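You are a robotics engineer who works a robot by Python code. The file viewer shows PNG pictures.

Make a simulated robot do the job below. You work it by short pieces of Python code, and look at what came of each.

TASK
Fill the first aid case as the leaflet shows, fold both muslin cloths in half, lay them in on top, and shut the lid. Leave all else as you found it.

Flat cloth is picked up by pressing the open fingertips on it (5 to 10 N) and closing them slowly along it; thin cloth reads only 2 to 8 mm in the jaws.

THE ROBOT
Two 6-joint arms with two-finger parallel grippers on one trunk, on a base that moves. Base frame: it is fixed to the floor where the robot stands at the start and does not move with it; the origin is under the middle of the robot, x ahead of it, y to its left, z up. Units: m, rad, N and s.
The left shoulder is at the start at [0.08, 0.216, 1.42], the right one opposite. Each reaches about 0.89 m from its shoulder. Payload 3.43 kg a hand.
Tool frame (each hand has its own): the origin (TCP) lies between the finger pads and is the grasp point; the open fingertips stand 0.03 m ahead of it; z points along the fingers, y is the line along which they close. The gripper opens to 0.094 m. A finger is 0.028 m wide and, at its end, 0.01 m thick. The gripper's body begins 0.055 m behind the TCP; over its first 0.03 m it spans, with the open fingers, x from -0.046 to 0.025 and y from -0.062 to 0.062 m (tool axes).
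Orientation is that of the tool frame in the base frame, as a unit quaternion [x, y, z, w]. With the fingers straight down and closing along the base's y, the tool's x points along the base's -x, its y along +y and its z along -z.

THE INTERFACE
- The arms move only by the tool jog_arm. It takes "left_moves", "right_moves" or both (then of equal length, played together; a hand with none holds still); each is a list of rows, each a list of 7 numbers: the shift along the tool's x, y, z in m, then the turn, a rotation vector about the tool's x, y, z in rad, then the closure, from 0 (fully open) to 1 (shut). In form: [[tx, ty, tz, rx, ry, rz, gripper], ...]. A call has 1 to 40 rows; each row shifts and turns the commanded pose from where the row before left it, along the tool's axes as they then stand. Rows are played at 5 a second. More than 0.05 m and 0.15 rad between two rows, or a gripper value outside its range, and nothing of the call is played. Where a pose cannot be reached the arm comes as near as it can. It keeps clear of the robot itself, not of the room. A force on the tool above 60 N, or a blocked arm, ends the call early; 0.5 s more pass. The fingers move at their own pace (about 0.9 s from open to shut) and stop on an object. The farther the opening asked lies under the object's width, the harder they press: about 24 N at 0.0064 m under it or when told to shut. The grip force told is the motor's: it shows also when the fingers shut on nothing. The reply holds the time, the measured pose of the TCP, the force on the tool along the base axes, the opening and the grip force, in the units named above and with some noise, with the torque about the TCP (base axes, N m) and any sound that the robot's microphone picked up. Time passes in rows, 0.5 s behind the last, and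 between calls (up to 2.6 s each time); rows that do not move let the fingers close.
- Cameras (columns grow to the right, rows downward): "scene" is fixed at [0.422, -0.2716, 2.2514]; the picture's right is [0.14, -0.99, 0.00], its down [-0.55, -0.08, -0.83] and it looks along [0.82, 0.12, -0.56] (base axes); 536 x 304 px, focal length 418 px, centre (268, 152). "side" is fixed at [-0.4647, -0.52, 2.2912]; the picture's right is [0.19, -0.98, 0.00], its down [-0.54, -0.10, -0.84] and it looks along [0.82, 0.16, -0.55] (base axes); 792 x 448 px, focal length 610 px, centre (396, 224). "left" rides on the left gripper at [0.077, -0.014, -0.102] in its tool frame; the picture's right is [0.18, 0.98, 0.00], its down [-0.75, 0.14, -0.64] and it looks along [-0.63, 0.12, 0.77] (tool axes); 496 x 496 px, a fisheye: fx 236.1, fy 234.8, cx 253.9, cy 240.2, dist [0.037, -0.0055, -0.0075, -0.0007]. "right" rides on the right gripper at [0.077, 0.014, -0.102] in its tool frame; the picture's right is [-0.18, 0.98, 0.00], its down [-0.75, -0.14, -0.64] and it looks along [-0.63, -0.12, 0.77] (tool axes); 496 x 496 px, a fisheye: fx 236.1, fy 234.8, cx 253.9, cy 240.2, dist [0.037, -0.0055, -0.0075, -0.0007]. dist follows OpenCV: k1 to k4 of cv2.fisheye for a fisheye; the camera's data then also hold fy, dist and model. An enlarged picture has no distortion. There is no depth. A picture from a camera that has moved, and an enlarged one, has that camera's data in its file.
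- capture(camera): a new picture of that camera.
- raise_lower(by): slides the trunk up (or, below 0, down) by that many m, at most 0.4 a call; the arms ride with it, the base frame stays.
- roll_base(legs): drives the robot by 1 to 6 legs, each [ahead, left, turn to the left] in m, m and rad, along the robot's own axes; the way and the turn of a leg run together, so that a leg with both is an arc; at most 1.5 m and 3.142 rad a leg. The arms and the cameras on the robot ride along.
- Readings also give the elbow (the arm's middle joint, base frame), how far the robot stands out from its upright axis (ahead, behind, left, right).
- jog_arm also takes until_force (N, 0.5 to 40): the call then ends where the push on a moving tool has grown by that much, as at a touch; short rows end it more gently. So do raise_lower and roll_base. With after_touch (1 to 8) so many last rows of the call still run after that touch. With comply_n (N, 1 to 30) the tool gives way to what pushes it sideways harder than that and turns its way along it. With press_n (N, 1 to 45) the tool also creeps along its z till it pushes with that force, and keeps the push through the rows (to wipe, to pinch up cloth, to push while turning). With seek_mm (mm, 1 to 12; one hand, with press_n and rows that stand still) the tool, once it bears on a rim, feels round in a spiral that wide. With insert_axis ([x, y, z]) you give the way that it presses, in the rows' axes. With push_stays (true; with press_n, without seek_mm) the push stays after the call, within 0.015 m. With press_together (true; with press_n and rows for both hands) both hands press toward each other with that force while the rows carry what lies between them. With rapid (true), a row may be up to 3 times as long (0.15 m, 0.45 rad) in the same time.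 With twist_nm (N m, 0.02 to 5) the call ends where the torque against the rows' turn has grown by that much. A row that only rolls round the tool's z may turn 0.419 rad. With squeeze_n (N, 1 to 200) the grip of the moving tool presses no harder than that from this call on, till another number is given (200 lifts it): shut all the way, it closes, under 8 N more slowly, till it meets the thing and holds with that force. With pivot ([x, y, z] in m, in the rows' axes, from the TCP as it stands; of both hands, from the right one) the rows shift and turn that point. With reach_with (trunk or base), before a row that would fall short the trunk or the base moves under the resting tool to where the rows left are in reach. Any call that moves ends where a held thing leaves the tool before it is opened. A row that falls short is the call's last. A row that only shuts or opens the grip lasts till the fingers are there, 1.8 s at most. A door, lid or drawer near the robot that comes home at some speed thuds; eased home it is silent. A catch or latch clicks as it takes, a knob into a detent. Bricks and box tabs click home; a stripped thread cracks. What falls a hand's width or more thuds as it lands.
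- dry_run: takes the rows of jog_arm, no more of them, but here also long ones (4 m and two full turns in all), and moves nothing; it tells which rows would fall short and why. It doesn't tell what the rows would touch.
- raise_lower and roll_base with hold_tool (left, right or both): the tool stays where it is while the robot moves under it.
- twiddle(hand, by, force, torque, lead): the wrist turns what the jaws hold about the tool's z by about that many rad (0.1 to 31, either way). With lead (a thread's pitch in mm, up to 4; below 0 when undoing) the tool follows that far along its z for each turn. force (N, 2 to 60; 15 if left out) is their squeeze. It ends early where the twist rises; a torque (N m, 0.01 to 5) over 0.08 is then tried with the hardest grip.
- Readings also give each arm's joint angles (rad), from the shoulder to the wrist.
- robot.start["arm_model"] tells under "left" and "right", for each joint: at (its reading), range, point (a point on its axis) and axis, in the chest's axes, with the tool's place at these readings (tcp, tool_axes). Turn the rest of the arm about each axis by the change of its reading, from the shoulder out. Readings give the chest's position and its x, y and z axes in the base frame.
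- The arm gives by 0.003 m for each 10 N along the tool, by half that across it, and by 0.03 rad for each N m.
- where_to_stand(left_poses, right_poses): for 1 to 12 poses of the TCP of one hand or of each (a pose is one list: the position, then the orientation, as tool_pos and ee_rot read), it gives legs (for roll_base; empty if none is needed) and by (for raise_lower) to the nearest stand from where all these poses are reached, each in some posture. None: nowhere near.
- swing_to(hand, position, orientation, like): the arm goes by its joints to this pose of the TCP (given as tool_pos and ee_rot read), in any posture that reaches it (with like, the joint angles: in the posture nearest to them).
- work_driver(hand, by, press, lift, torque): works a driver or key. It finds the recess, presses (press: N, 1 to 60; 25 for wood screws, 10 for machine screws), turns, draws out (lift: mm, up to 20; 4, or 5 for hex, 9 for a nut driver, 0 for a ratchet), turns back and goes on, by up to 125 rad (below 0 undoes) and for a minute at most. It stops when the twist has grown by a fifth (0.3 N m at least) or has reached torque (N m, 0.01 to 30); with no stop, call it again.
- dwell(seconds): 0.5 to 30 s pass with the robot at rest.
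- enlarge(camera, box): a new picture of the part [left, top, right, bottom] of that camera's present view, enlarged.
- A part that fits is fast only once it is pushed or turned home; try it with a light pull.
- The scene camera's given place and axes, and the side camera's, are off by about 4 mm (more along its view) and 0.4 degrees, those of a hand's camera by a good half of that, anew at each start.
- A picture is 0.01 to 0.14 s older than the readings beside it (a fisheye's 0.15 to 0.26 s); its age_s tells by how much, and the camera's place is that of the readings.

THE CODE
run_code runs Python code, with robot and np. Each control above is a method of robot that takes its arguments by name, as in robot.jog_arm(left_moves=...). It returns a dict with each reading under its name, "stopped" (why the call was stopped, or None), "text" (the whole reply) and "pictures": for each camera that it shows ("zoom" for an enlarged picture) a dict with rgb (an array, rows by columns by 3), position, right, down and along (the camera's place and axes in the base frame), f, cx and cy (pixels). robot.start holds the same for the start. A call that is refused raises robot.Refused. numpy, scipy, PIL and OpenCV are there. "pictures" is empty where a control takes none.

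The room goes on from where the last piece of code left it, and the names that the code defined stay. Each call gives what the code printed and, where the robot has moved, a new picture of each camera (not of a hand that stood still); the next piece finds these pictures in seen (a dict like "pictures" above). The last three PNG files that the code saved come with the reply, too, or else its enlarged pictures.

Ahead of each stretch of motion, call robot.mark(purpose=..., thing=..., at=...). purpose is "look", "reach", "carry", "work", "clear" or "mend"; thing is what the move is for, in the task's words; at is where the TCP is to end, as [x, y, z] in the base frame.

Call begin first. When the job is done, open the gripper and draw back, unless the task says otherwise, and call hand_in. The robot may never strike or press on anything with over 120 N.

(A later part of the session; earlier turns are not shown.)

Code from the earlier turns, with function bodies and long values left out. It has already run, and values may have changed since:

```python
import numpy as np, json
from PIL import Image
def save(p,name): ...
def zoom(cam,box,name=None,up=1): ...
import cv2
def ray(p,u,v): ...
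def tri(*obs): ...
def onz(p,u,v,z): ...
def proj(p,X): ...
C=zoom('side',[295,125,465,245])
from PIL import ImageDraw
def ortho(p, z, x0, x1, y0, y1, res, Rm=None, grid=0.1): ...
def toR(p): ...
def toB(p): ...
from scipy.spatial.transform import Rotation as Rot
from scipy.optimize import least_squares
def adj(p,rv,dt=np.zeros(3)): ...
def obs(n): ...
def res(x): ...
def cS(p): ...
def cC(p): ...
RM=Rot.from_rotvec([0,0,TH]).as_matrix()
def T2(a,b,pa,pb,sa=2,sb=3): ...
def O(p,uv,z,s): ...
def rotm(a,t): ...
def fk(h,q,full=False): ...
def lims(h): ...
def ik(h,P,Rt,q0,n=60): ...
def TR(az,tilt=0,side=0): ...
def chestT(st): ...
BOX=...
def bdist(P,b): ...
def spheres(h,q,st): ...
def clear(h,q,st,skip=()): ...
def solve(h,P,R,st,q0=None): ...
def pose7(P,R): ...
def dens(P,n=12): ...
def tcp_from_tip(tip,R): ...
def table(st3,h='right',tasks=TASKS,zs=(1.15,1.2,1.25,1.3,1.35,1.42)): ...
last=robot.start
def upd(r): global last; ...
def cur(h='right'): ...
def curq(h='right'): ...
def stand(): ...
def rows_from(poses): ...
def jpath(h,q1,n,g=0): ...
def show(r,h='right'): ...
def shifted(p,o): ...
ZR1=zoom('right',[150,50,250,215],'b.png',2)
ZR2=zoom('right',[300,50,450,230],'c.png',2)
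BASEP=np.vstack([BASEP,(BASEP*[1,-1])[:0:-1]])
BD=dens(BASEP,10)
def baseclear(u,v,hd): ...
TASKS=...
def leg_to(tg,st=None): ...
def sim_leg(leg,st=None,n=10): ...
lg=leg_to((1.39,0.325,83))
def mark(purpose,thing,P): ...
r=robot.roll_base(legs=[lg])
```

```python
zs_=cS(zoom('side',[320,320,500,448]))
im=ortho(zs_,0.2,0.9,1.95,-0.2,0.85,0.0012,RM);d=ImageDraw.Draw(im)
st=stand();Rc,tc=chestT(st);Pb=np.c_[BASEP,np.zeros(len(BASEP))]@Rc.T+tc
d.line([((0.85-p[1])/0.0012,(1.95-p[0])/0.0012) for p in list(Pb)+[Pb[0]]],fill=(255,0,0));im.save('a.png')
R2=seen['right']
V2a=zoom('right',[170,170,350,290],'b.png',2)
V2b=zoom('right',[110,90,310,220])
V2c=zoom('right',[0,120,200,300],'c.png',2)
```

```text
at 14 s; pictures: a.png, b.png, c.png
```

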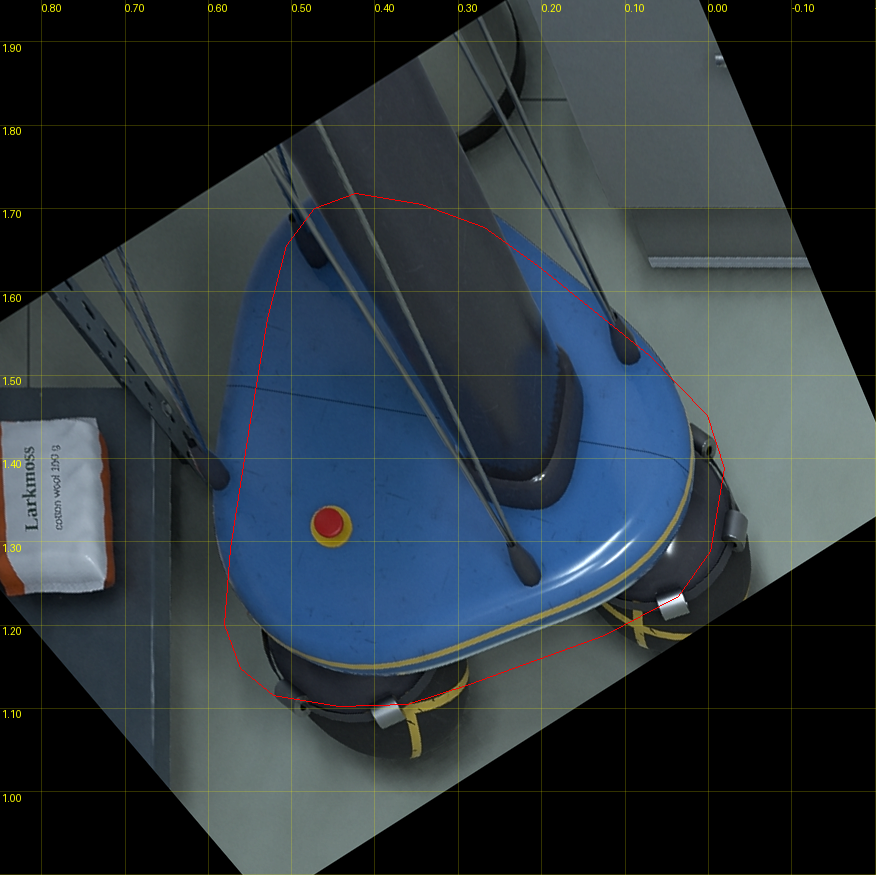

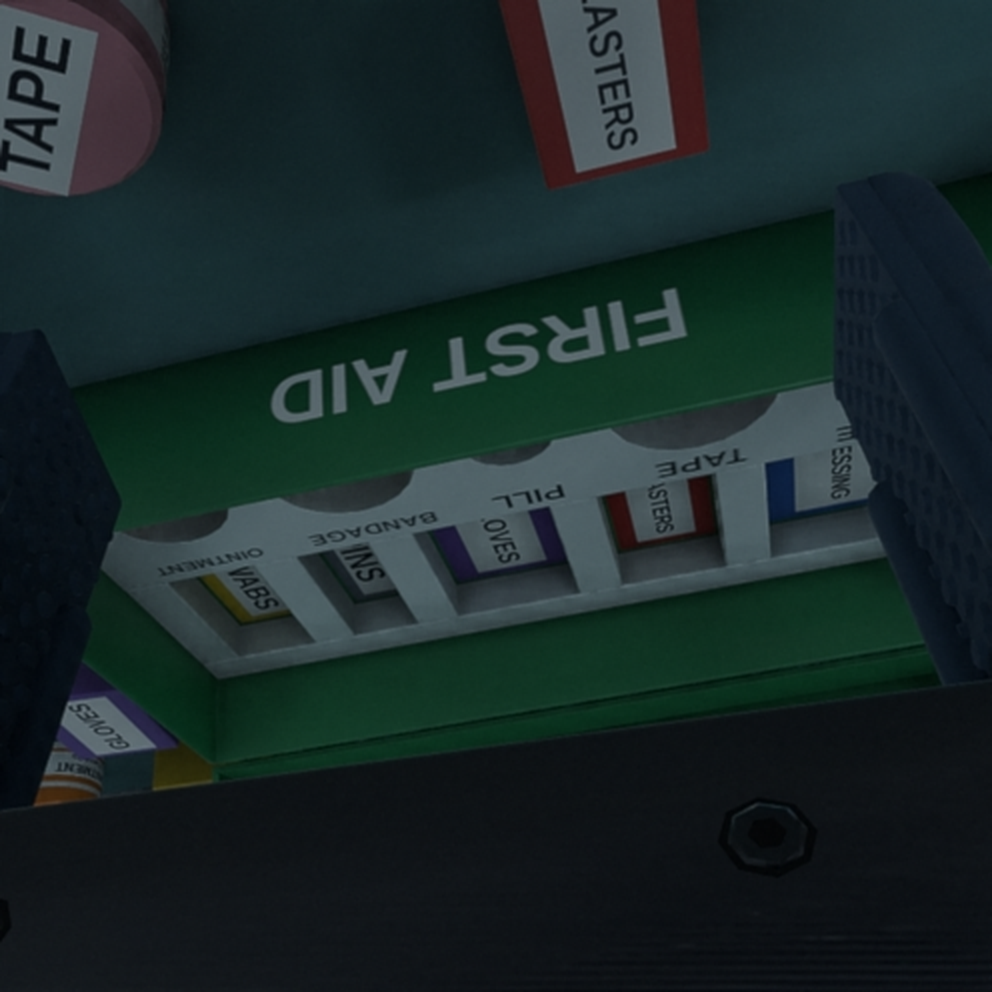

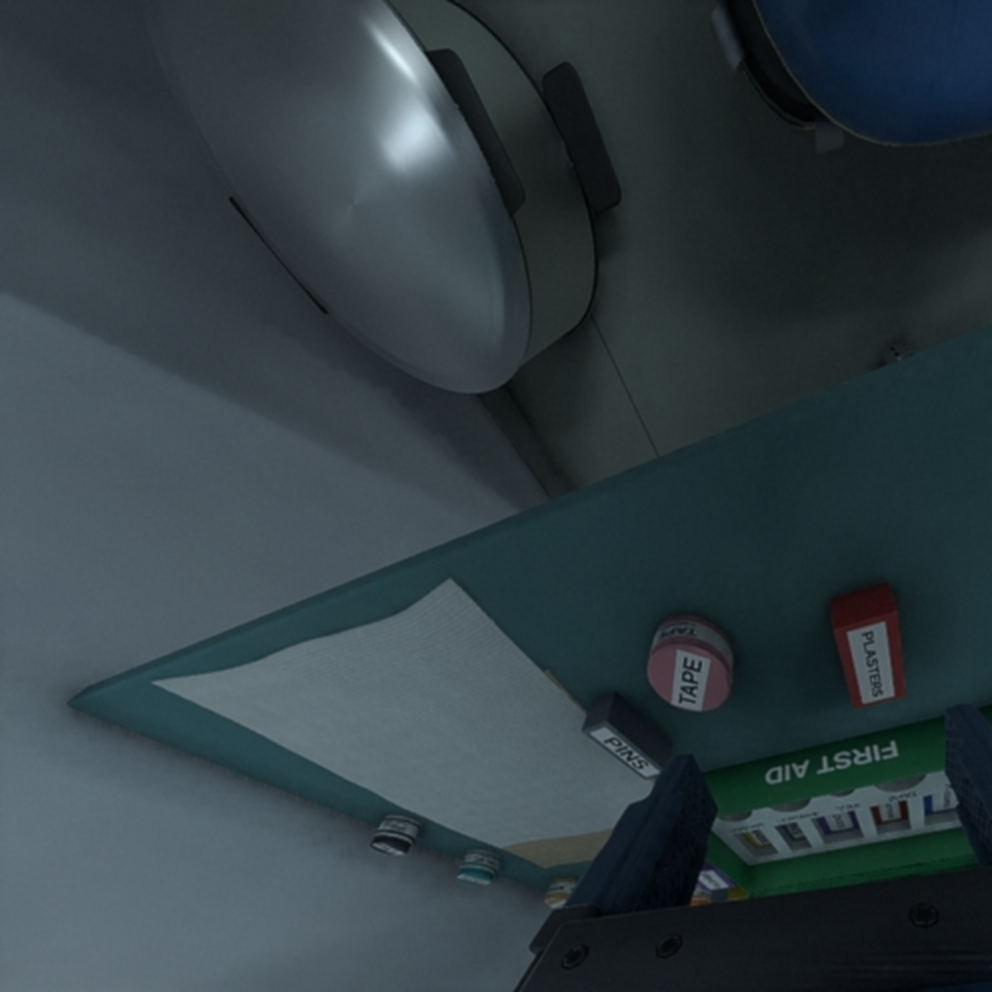

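```python
lg=leg_to((1.523,0.402,83));print(lg)
for o_ in sim_leg(lg,n=4):print(o_)
mark('reach','first aid case',[1.83,0.72,1.03])
r=robot.roll_base(legs=[lg]);show(r);print(baseclear(*stand()[:3]))
```

```text
[0.10516508036987192, -0.11833544502797112, 0.03880054472337365]
(array([ 1.391,  0.315, 80.779]), np.float64(0.123), (0.115, 'rack:hand'), (0.167, 'rack:hand'))
(array([ 1.435,  0.343, 81.519]), np.float64(0.103), (0.141, 'rack:hand'), (0.141, 'rack:hand'))
(array([ 1.479,  0.372, 82.26 ]), np.float64(0.077), (0.178, 'rack:hand'), (0.115, 'rack:hand'))
(array([ 1.523,  0.402, 83.   ]), np.float64(0.045), (0.181, 'ledge:hand'), (0.089, 'rack:hand'))
stopped None | t 16.3 | P [1.8323 0.7251 1.0294] | z [ 0.0084  0.3364 -0.9417] y [-0.9993  0.0364  0.0041] | F [-0.7424  0.2425 -0.6   ] | w 0.0941 g 0.1 | q [ 0.272 -0.267  2.489  0.127 -1.894 -0.295] | st [ 1.5248  0.4044 83.0178  1.4196]
0.04301387281493918
at 16 s; pictures: scene, right, left, side
```

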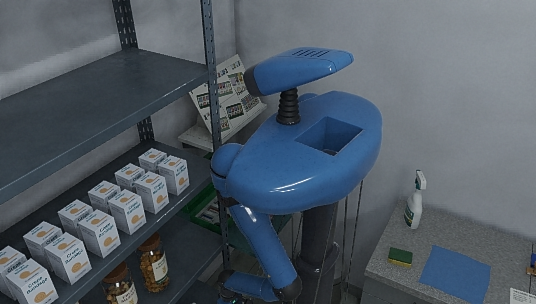

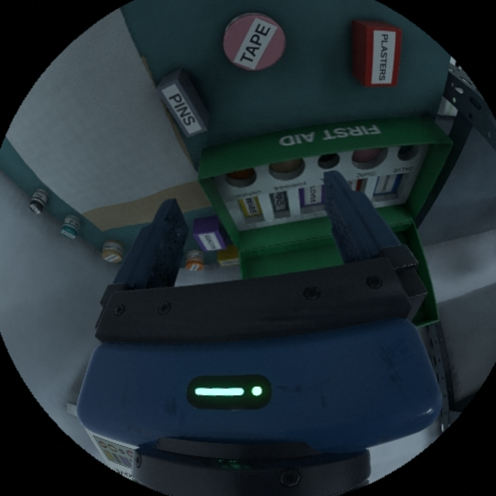

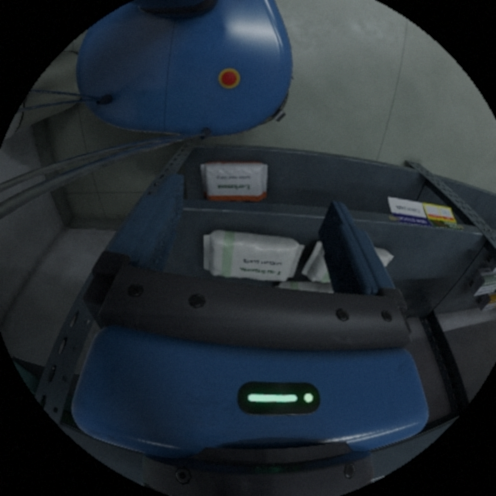

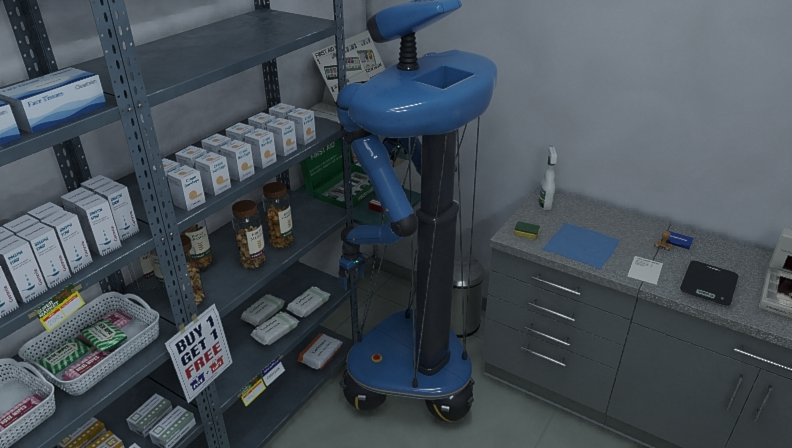

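```python
HC={'rv':np.zeros(3),'dt':np.zeros(3)}   # hand camera correction in tool axes
def hc(p,Rt):
    return adj(p,Rt@HC['rv'],Rt@HC['dt'])
def toolR_base(): return Rot.from_quat(last['right_ee_rot']).as_matrix()
def tiles(n=4,box=(0,0,496,330)):
    # sharp tiles of the present right view
    out=[];x0,y0,x1,y1=box;s=(x1-x0)/n;m=int(np.ceil((y1-y0)/s))
    for i in range(n):
        for j in range(m):
            cx_,cy_=x0+(i+.5)*s,y0+(j+.5)*s
            if np.hypot(cx_-254,cy_-240)>290: continue
            hb=s*0.62;b=[int(max(0,cx_-hb)),int(max(0,cy_-hb)),int(min(496,cx_+hb)),int(min(496,cy_+hb))]
            try: out.append(robot.enlarge(camera='right',box=b)['pictures']['zoom'])
            except robot.Refused as ex: print(b,ex)
    return {'tiles':out,'Rt':toolR_base(),'pose':cur()}
def mosaic(V,z,u0,u1,v0,v1,res,grid=0.02,gain=2.0):
    us=np.arange(u0,u1,res);vs=np.arange(v1,v0,-res);U,Vv=np.meshgrid(us,vs)
    P=toB(np.stack([U.ravel(),Vv.ravel(),np.full(U.size,z)],1));best=np.full(U.size,9e9);out=np.zeros((U.size,3),np.uint8)
    for t in V['tiles']:
        p=hc(t,V['Rt']);uv=proj(p,P).astype(np.float32);H,W=p['rgb'].shape[:2]
        sc=np.maximum(np.abs(uv[:,0]-W/2)/(W/2-2),np.abs(uv[:,1]-H/2)/(H/2-2));ok=(sc<1)&(((P-p['position'])@p['along'])>0.01)&(sc<best)
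        if not ok.any():continue
        im=cv2.remap(p['rgb'],uv[:,0].reshape(U.shape),uv[:,1].reshape(U.shape),cv2.INTER_LINEAR).reshape(-1,3)
        out[ok]=im[ok];best[ok]=sc[ok]
    a=out.reshape(*U.shape,3).astype(float)/255
    im=Image.fromarray((np.clip(a*gain,0,1)**0.85*255).astype(np.uint8));d=ImageDraw.Draw(im,'RGBA')
    if grid:
        for x in np.arange(np.ceil(u0/grid)*grid,u1,grid):
            c=(x-u0)/res;d.line([(c,0),(c,im.height)],fill=(255,255,0,45));d.text((c+1,2),'%.2f'%x,fill=(255,255,0,255))
        for y in np.arange(np.ceil(v0/grid)*grid,v1,grid):
            c=(v1-y)/res;d.line([(0,c),(im.width,c)],fill=(255,255,0,45));d.text((2,c),'%.2f'%y,fill=(255,255,0,255))
    return im
V3=tiles(5);print(len(V3['tiles']),[round(t['f']) for t in V3['tiles']][:5])
mosaic(V3,0.867,1.56,1.94,0.76,1.0,0.00025).save('a.png')
mosaic(V3,0.880,1.62,1.96,0.6,0.78,0.00025).save('b.png')
mosaic(V3,0.880,1.86,2.28,0.7,1.12,0.0004).save('c.png')
```

```text
20 [342, 248, 424, 257, 256]
at 16 s; pictures: a.png, b.png, c.png
```

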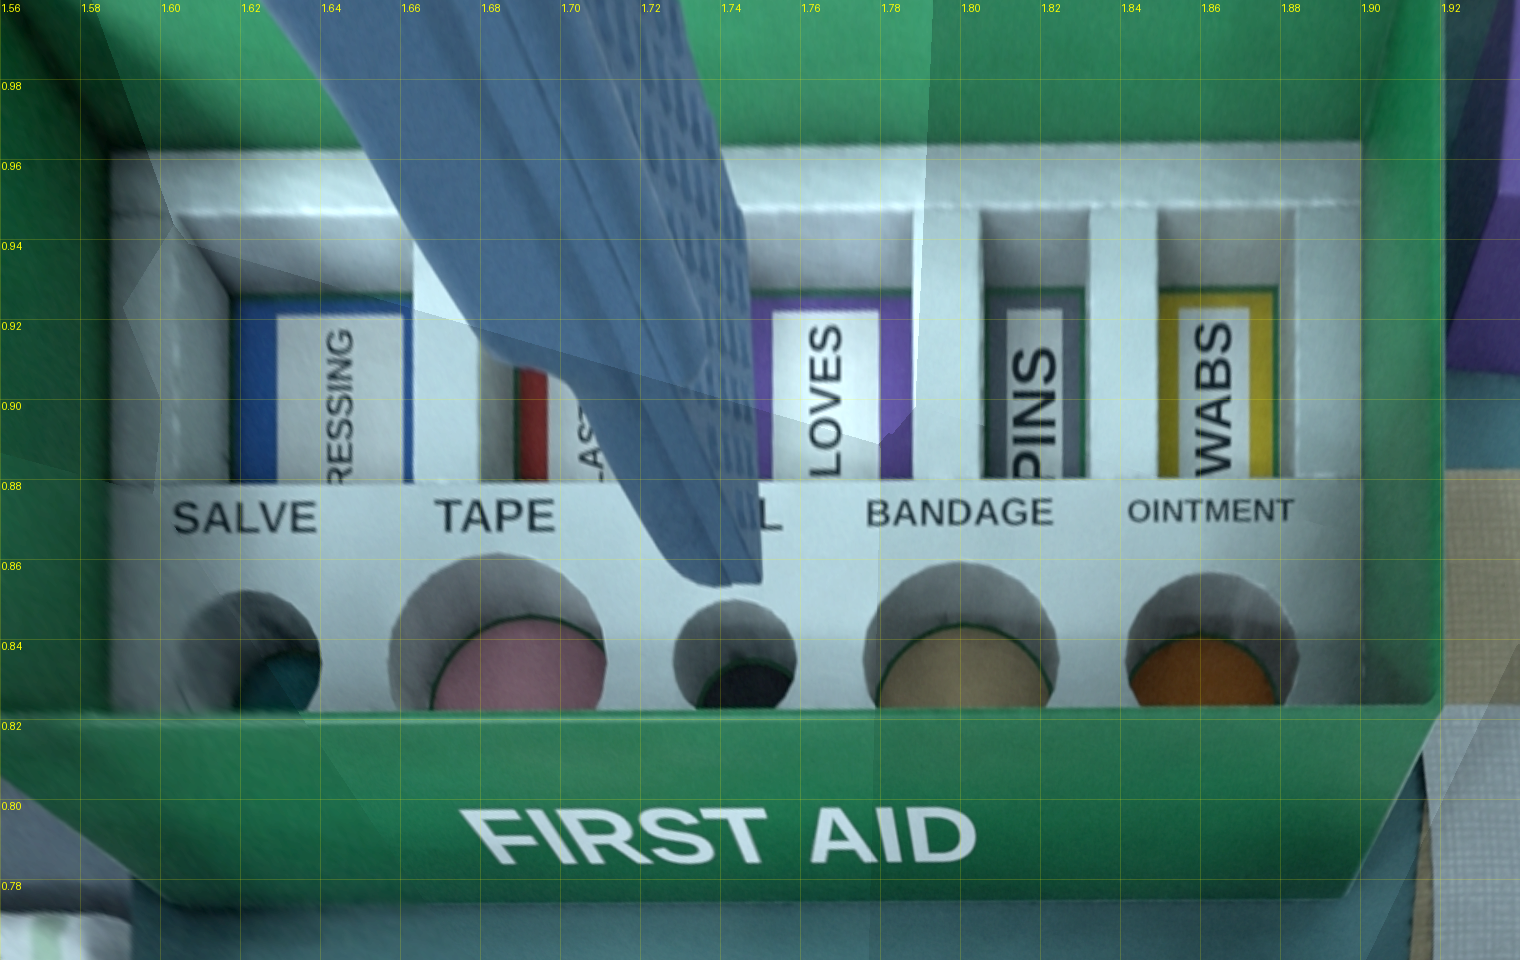

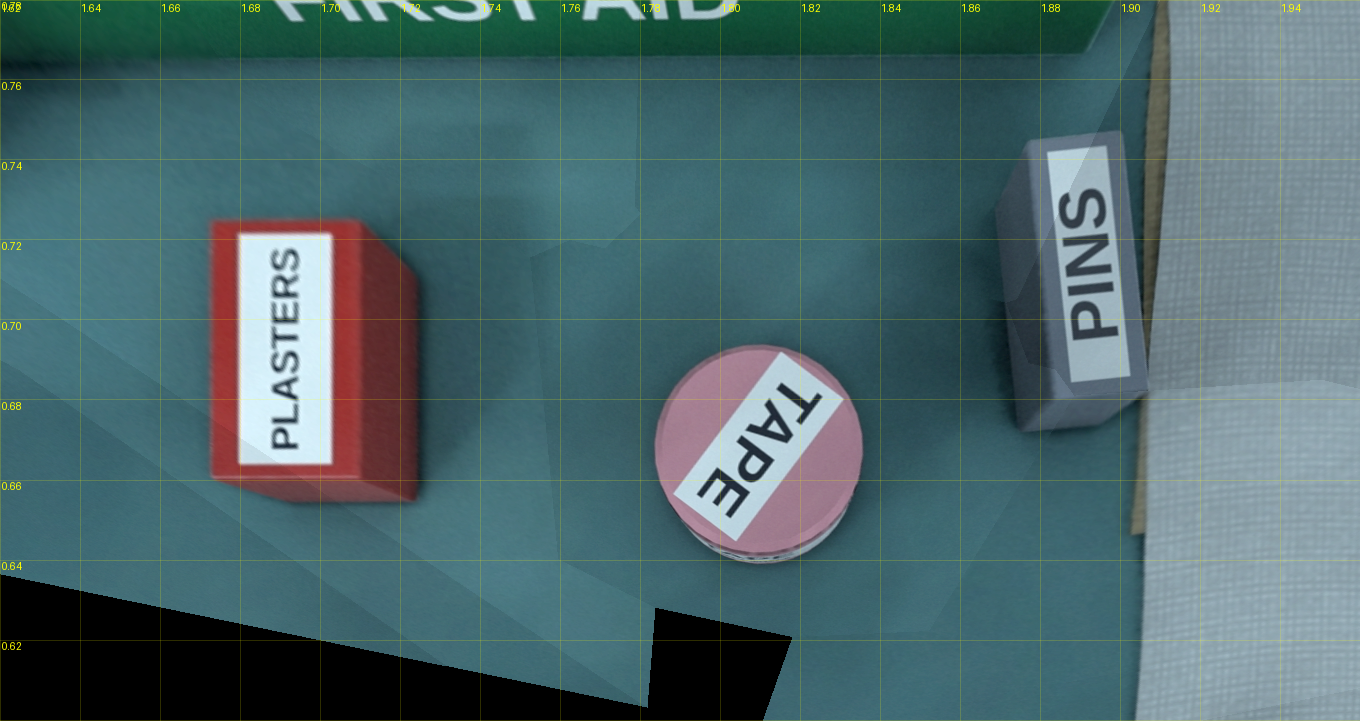

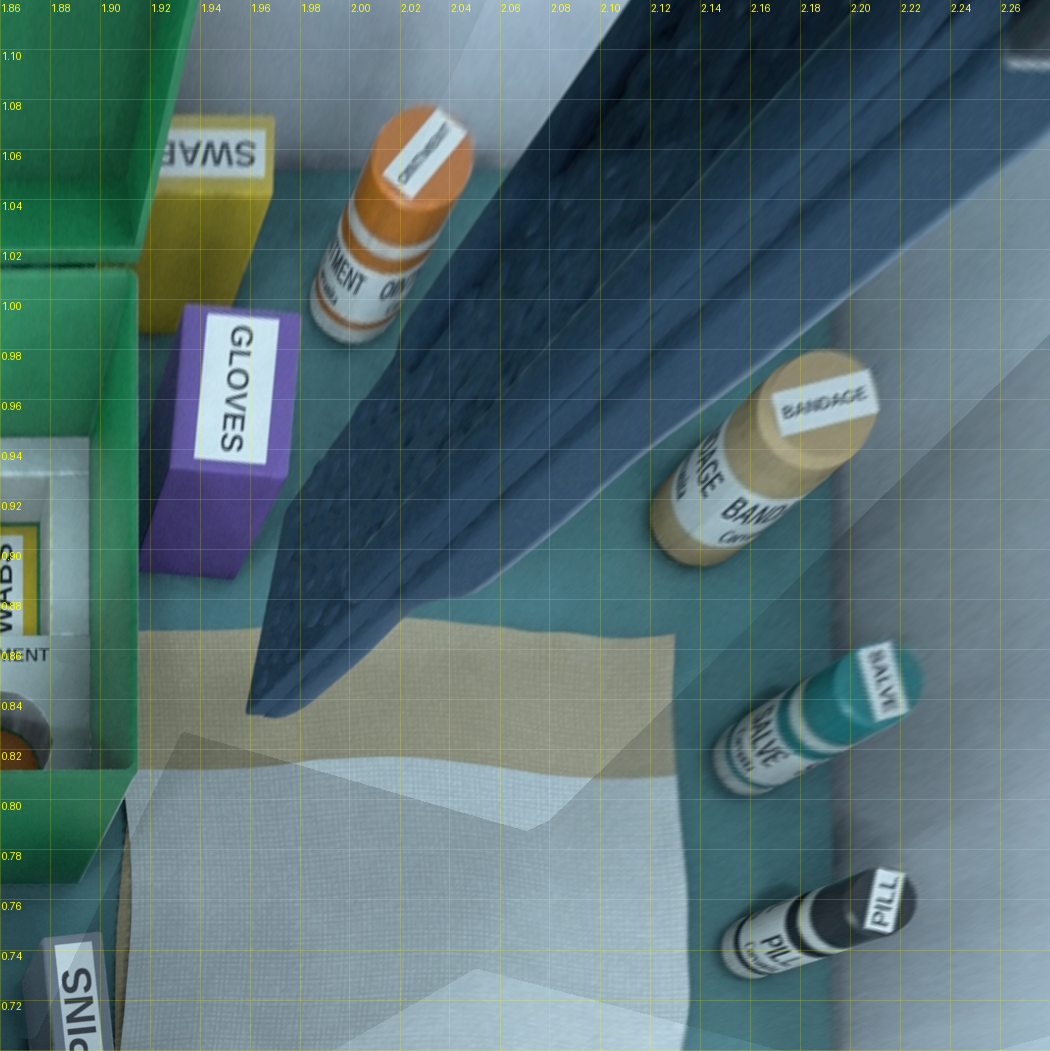

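```python
def tool2base(X,r=None):
    r=r or last;return np.atleast_2d(X)@Rot.from_quat(r['right_ee_rot']).as_matrix().T+np.array(r['right_tool_pos'])
def draw_pts(p,PB,name,up=2,gain=2.2,lines=None):
    im=Image.fromarray((np.clip(p['rgb']/255*gain,0,1)**0.85*255).astype(np.uint8));im=im.resize((im.width*up,im.height*up),Image.BICUBIC);d=ImageDraw.Draw(im)
    if PB is not None:
        for u,v in (proj(p,PB)+0.0)*up: d.ellipse([u-3,v-3,u+3,v+3],outline=(255,0,0))
    for Ls in (lines or []):
        d.line([tuple(x) for x in proj(p,Ls)*up],fill=(255,255,0))
    im.save(name)
def fingerlines(w):
    return [tool2base([[0.014,s*w/2,-0.02],[0.014,s*w/2,0.03],[-0.014,s*w/2,0.03],[-0.014,s*w/2,-0.02]]) for s in (1,-1)]
FA=zoom('right',[145,185,205,245]);FB=zoom('right',[305,160,365,220])
draw_pts(FA,None,'a.png',lines=fingerlines(0.0941),gain=4);draw_pts(FB,None,'b.png',lines=fingerlines(0.0941),gain=4)
FR3=dict(last)
```

```text
at 16 s; pictures: a.png, b.png
```

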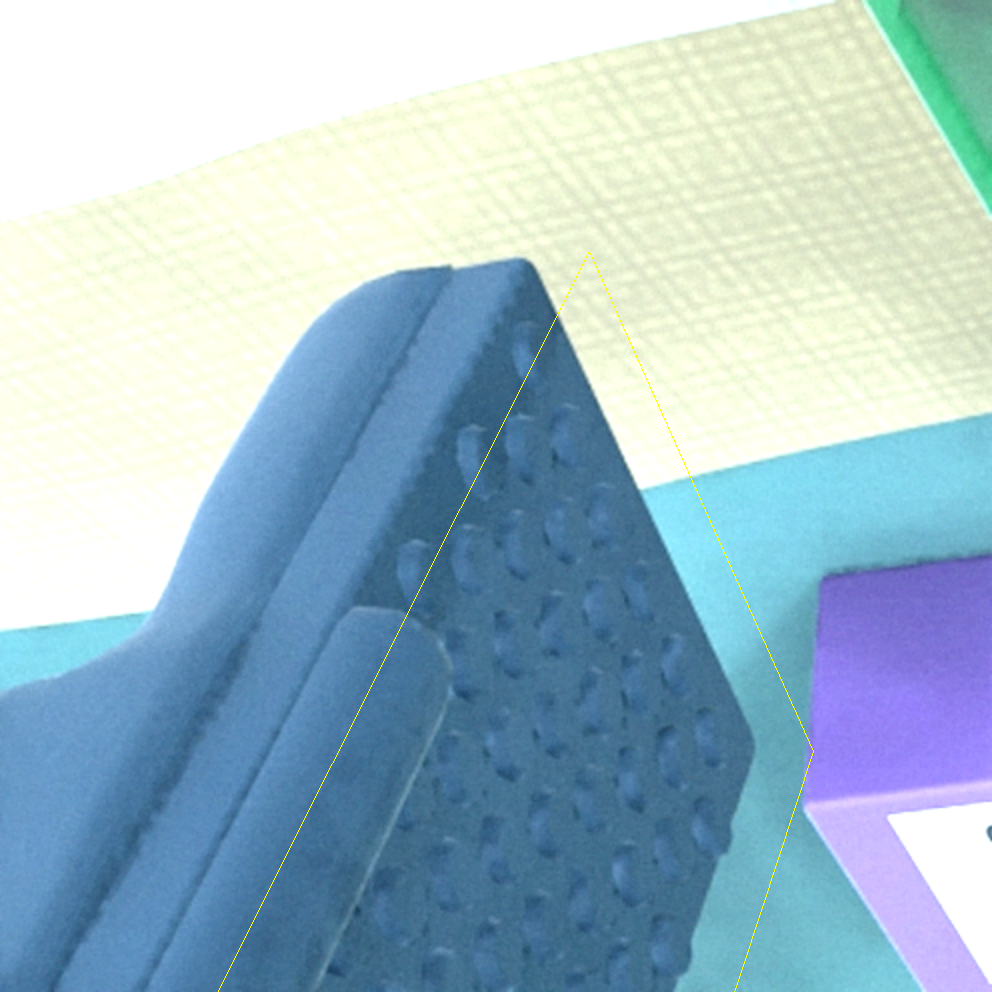

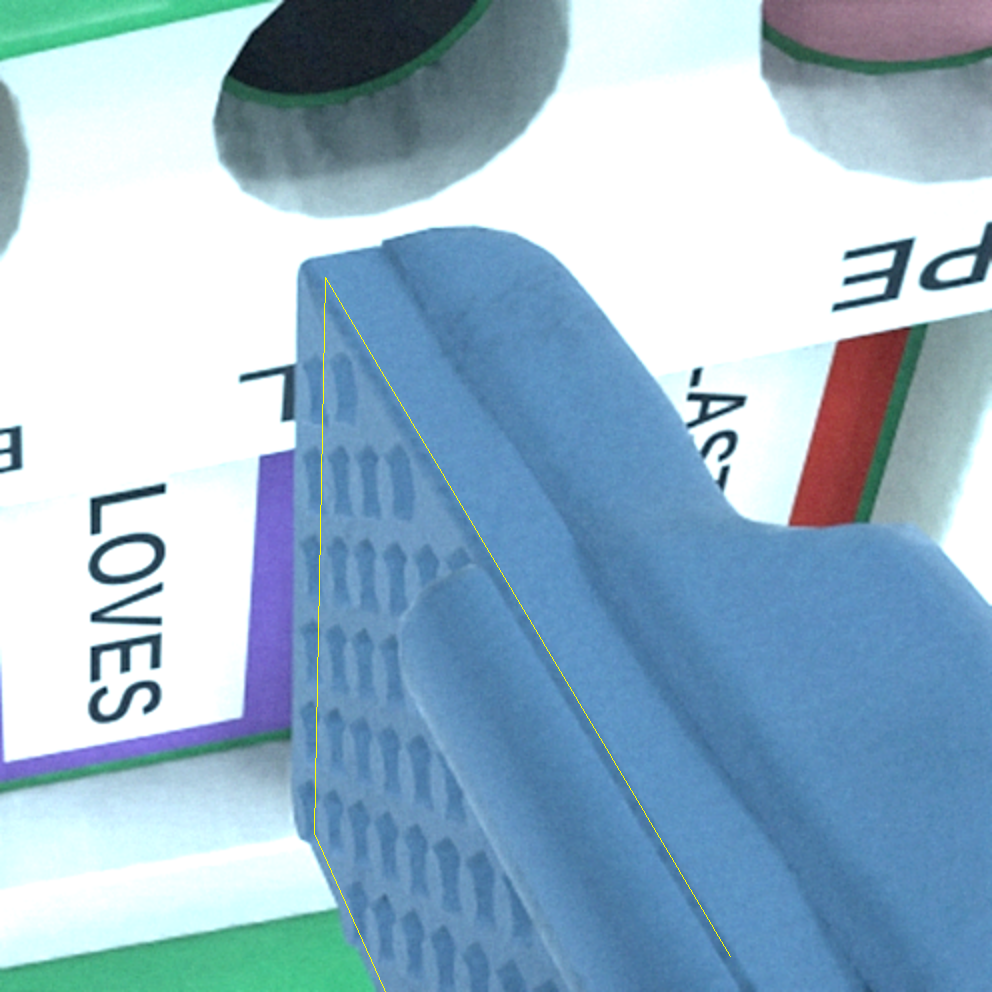

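```python
def cam_in_tool(p,r):
    Rt=Rot.from_quat(r['right_ee_rot']).as_matrix();q=dict(p)
    for k in ('right','down','along'): q[k]=Rt.T@np.array(p[k])
    q['position']=Rt.T@(np.array(p['position'])-np.array(r['right_tool_pos']));return q
FAt,FBt=cam_in_tool(FA,FR3),cam_in_tool(FB,FR3);print(FAt['position'],FBt['position'])
FOBS=[(FAt,528/2,256/2,(0.014,-0.047,0.03)),(FAt,757/2,746/2,(-0.014,-0.047,0.03)),(FBt,299/2,258/2,(0.014,0.047,0.03)),(FBt,294/2,836/2,(-0.014,0.047,0.03))]
def fres(x):
    r=[]
    for p,u,v,X in FOBS: r+=list((proj(adj(p,x[:3],x[3:6]),np.array(X))[0]-[u,v])/p['f']/0.002)
    return np.r_[r,x[:3]/0.003,x[3:6]/0.002]
so=least_squares(fres,np.zeros(6));print(so.x,np.round(so.fun,1));HC['rv'],HC['dt']=so.x[:3],so.x[3:6]
def onx(p,u,v,x):
    o,d=ray(adj(p,HC['rv'],HC['dt']),u,v);return o+d*(x-o[0])/d[0]
for uv in [(383,240),(460,226),(560,265),(745,518),(900,523),(990,600),(470,565)]: print(uv,onx(FBt,uv[0]/2,uv[1]/2,0.012))
Rf=cam_in_tool(seen['right'],last)
for uv in [(352,191),(368,199),(380,218),(398,245),(414,247),(417,262),(425,300),(420,318),(410,321),(440,400),(425,440),(97,338),(78,400),(100,295),(117,283)]: print(uv,onx(Rf,*uv,0.013),onx(Rf,*uv,0.025))
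zoom('side',[325,235,385,300],'a.png',1.5)
```

```text
[ 0.0777  0.0142 -0.1016] [ 0.0777  0.0142 -0.1016]
[-0.0005 -0.0003  0.0004 -0.0018  0.0015  0.0022] [-0.2 -1.4  0.7  1.3  0.1  1.  -0.4 -0.8 -0.2 -0.1  0.1 -0.9  0.8  1.1]
(383, 240) [0.012  0.0517 0.0351]
(460, 226) [0.012  0.055  0.0351]
(560, 265) [0.012  0.0576 0.0299]
(745, 518) [0.012  0.0575 0.0077]
(900, 523) [0.012  0.0621 0.0056]
(990, 600) [ 0.012   0.0629 -0.0002]
(470, 565) [0.012  0.0478 0.0075]
(352, 191) [0.013  0.0562 0.0055] [ 0.025   0.0485 -0.0145]
(368, 199) [ 0.013   0.0615 -0.004 ] [ 0.025   0.0527 -0.0222]
(380, 218) [ 0.013   0.0607 -0.0204] [ 0.025   0.0521 -0.0355]
(398, 245) [ 0.013   0.0607 -0.0386] [ 0.025   0.0521 -0.0502]
(414, 247) [ 0.013   0.0669 -0.0412] [ 0.025   0.0571 -0.0523]
(417, 262) [ 0.013   0.0641 -0.0488] [ 0.025   0.0549 -0.0585]
(425, 300) [ 0.013  0.059 -0.065] [ 0.025   0.0508 -0.0715]
(420, 318) [ 0.013   0.0544 -0.0707] [ 0.025   0.047  -0.0761]
(410, 321) [ 0.013   0.0507 -0.0708] [ 0.025   0.044  -0.0762]
(440, 400) [ 0.013   0.0513 -0.0962] [ 0.025   0.0445 -0.0968]
(425, 440) [ 0.013   0.0446 -0.1052] [ 0.025   0.039  -0.1041]
(97, 338) [ 0.013  -0.0566 -0.0678] [ 0.025  -0.0428 -0.0738]
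(78, 400) [ 0.013  -0.0559 -0.0934] [ 0.025  -0.0422 -0.0946]
(100, 295) [ 0.013  -0.0661 -0.0461] [ 0.025  -0.0505 -0.0563]
(117, 283) [ 0.013  -0.0587 -0.0395] [ 0.025  -0.0445 -0.0509]
at 16 s; pictures: a.png
```

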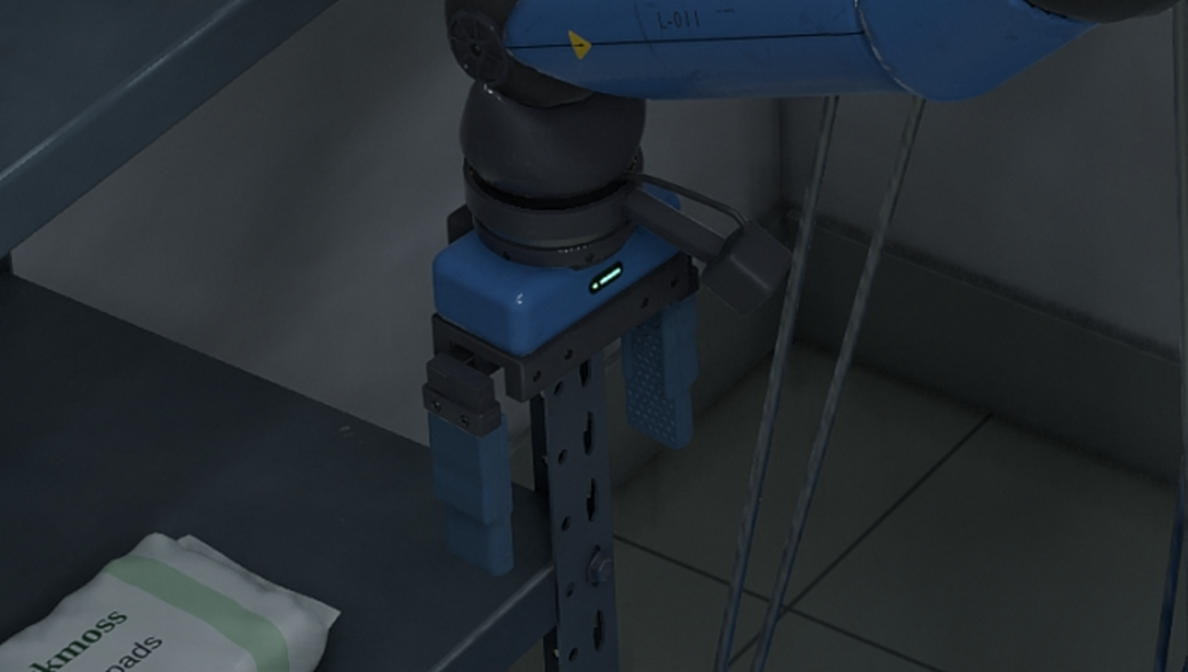

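```python
from scipy.spatial.transform import Slerp
WOPEN=0.0941
def gw(w): return float(np.clip(1-w/WOPEN,0,1))
G={'g':0.0,'cmd':None}
def spheres(h,q,st,w=None):
    P,R,pts,ax=fk(h,q,True);Rc,tc=chestT(st);S_=[];w=G.get('w',0.06) if w is None else w
    sh,el,wr=pts[1],pts[2],pts[4];fo=pts[3]
    for s in np.linspace(0,1,9): S_.append((*(sh+(el-sh)*s),0.07 if s==0 else 0.05,0))
    for s in np.linspace(0,1,7): S_.append((*(fo+(wr-fo)*s),0.042,1))
    for z in (-0.16,-0.12): S_.append((*(P+R@[0,0,z]),0.038,2))
    for x in (-0.025,0.025):
        for y in (-0.047,0,0.047):
            for z in (-0.055,-0.08,-0.105): S_.append((*(P+R@[x,y,z]),0.0,2))
    for y in (-0.02,0.02):
        for z in (-0.07,-0.11): S_.append((*(P+R@[-0.046,y,z]),0.0,2))
    for x in (-0.017,0.017):
        for y in (-1,1):
            for z in (-0.06,-0.03,0.004): S_.append((*(P+R@[x,y*(w/2+0.016),z]),0.0,4))
    for x in (-0.014,0.014):
        for y in (-1,1): S_.append((*(P+R@[x,y*(w/2+0.010),0.03]),0.0,4))
    S_.append((*(P+R@[0.085,0.014 if h=='right' else -0.014,-0.112]),0.025,3))
    S_=np.array(S_);S_[:,:3]=S_[:,:3]@Rc.T+tc;return S_
def clear(h,q,st,skip=(),w=None):
    S_=spheres(h,q,st,w);best=(9,'')
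    for n,b in BOX.items():
        if n in skip: continue
        d=bdist(S_[:,:3],b)-S_[:,3]
        if n in ('table',): d[S_[:,4]==4]=9
        i=d.argmin()
        if d[i]<best[0]:best=(round(float(d[i]),3),n+':'+['upper','fore','hand','cam','finger'][int(S_[i,4])])
    return best
def setcase(u0,u1,v0,v1,zt,zi):
    BOX.pop('case',None);t=0.003
    BOX['cL']=([u0,v0,0.8],[u0+t,v1,zt]);BOX['cR']=([u1-t,v0,0.8],[u1,v1,zt]);BOX['cF']=([u0,v0,0.8],[u1,v0+t,zt]);BOX['cB']=([u0,v1-t,0.8],[u1,v1,zt]);BOX['cI']=([u0,v0,0.8],[u1,v1,zi])
setcase(1.585,1.903,0.79,0.966,0.905,0.867)
def plan(wps,v=0.032,wv=0.11,rad=0.03,start=None,ease=True):
    # wps: list of (TCP, R, grip); rounded polyline with soft start and end
    s0=start or (*cur(),G['g']);W=[s0]+[(np.array(p,float),R,g) for p,R,g in wps]
    seg=[max(np.linalg.norm(b[0]-a[0])/v,Rot.from_matrix(a[1].T@b[1]).magnitude()/wv,1e-3) for a,b in zip(W[:-1],W[1:])]
    T=np.r_[0,np.cumsum(seg)];sl=Slerp(T,Rot.from_matrix([w[1] for w in W]));PP=np.array([w[0] for w in W])
    def pos(t):
        p=np.array([np.interp(t,T,PP[:,k]) for k in range(3)])
        for i in range(1,len(W)-1):
            la,lb=np.linalg.norm(PP[i]-PP[i-1]),np.linalg.norm(PP[i+1]-PP[i])
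            if min(la,lb)<1e-4: continue
            r_=min(rad,la/2,lb/2);ta,tb=T[i]-seg[i-1]*r_/la,T[i]+seg[i]*r_/lb
            if ta<t<tb:
                s=0.5*(t-ta)/(T[i]-ta) if t<T[i] else 0.5+0.5*(t-T[i])/(tb-T[i])
                A_=PP[i]+(PP[i-1]-PP[i])*r_/la;B_=PP[i]+(PP[i+1]-PP[i])*r_/lb;p=(1-s)**2*A_+2*s*(1-s)*PP[i]+s*s*B_
        return p
    n=int(np.ceil(T[-1]))+(2 if ease and T[-1]>1 else 0);wt=np.ones(n)
    if ease and n>2:
        wt[0]=0.4;wt[-1]=0.3
        if n>4: wt[1]=0.8;wt[-2]=0.65
    ts=np.cumsum(wt)/wt.sum()*T[-1];ts[-1]=T[-1]
    return [s0]+[(pos(t),sl(min(t,T[-1])).as_matrix(),float(np.interp(t,T,[w[2] for w in W]))) for t in ts]
def check(poses,skip=(),verbose=True):
    st=stand();q=curq();worst=(9,'');emax=0;L=lims('right');mj=9
    for i,(P,R,g) in enumerate(poses):
        q,e=solve('right',P,R,st,q);emax=max(emax,e);c=clear('right',q,st,skip,w=max((1-g)*WOPEN,G.get('held',0)));mj=min(mj,np.minimum(q-L[:,0],L[:,1]-q).min())
        if c[0]<worst[0]:worst=(*c,i)
    if verbose: print('rows',len(poses)-1,'ik err %.4f'%emax,'joint margin %.2f'%mj,'clear',worst,'q end',q)
    return emax,worst
def play(poses,hold=0,force=False,**kw):
    rows=rows_from(poses)+[[0,0,0,0,0,0,float(poses[-1][2])]]*hold
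    r=robot.jog_arm(right_moves=rows,**kw);G['g']=poses[-1][2];show(r);return r
def go(wps,minc=0.003,skip=(),hold=0,v=0.032,wv=0.11,rad=0.03,**kw):
    ps=plan(wps,v,wv,rad);e,w=check(ps,skip)
    if e>0.002 or w[0]<minc: print('NOT PLAYED');return None
    return play(ps,hold,**kw)
def tipP(tip,R): return np.array(tip,float)-R[:,2]*0.03
def tipnow(): P,R=cur();return P+R[:,2]*0.03
Rg=TR(90,12)
mark('reach','plasters',tipP([1.691,0.690,0.866],Rg))
go([(tipP([1.73,0.70,0.965],Rg),Rg,gw(0.07)),(tipP([1.691,0.688,0.925],Rg),Rg,gw(0.058))])
V4=tiles(5)
mosaic(V4,0.867,1.56,1.94,0.76,1.0,0.00025).save('a.png')
mosaic(V4,0.880,1.62,1.96,0.6,0.78,0.00025).save('b.png')
mosaic(V3,0.880,1.62,1.96,0.6,0.78,0.00025).save('c.png')
```

```text
rows 8 ik err 0.0002 joint margin 0.07 clear (0.091, 'cF:finger', 7) q end [-0.428  -0.4347  2.3723 -0.0634 -1.7373  0.2891]
stopped None | t 18.6 | P [1.6899 0.6806 0.9548] | z [ 0.0034  0.2112 -0.9774] y [-1.     -0.0038 -0.0043] | F [ 0.2771 -0.966   0.6   ] | w 0.0569 g 0.1 | q [-0.426 -0.436  2.375 -0.066 -1.735  0.281] | st [ 1.5225  0.4027 83.0178  1.4196]
["right joints allow a turn about the tool's z of: [2.618, -3.142]"]
at 19 s; pictures: scene, right, side, a.png, b.png, c.png
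```

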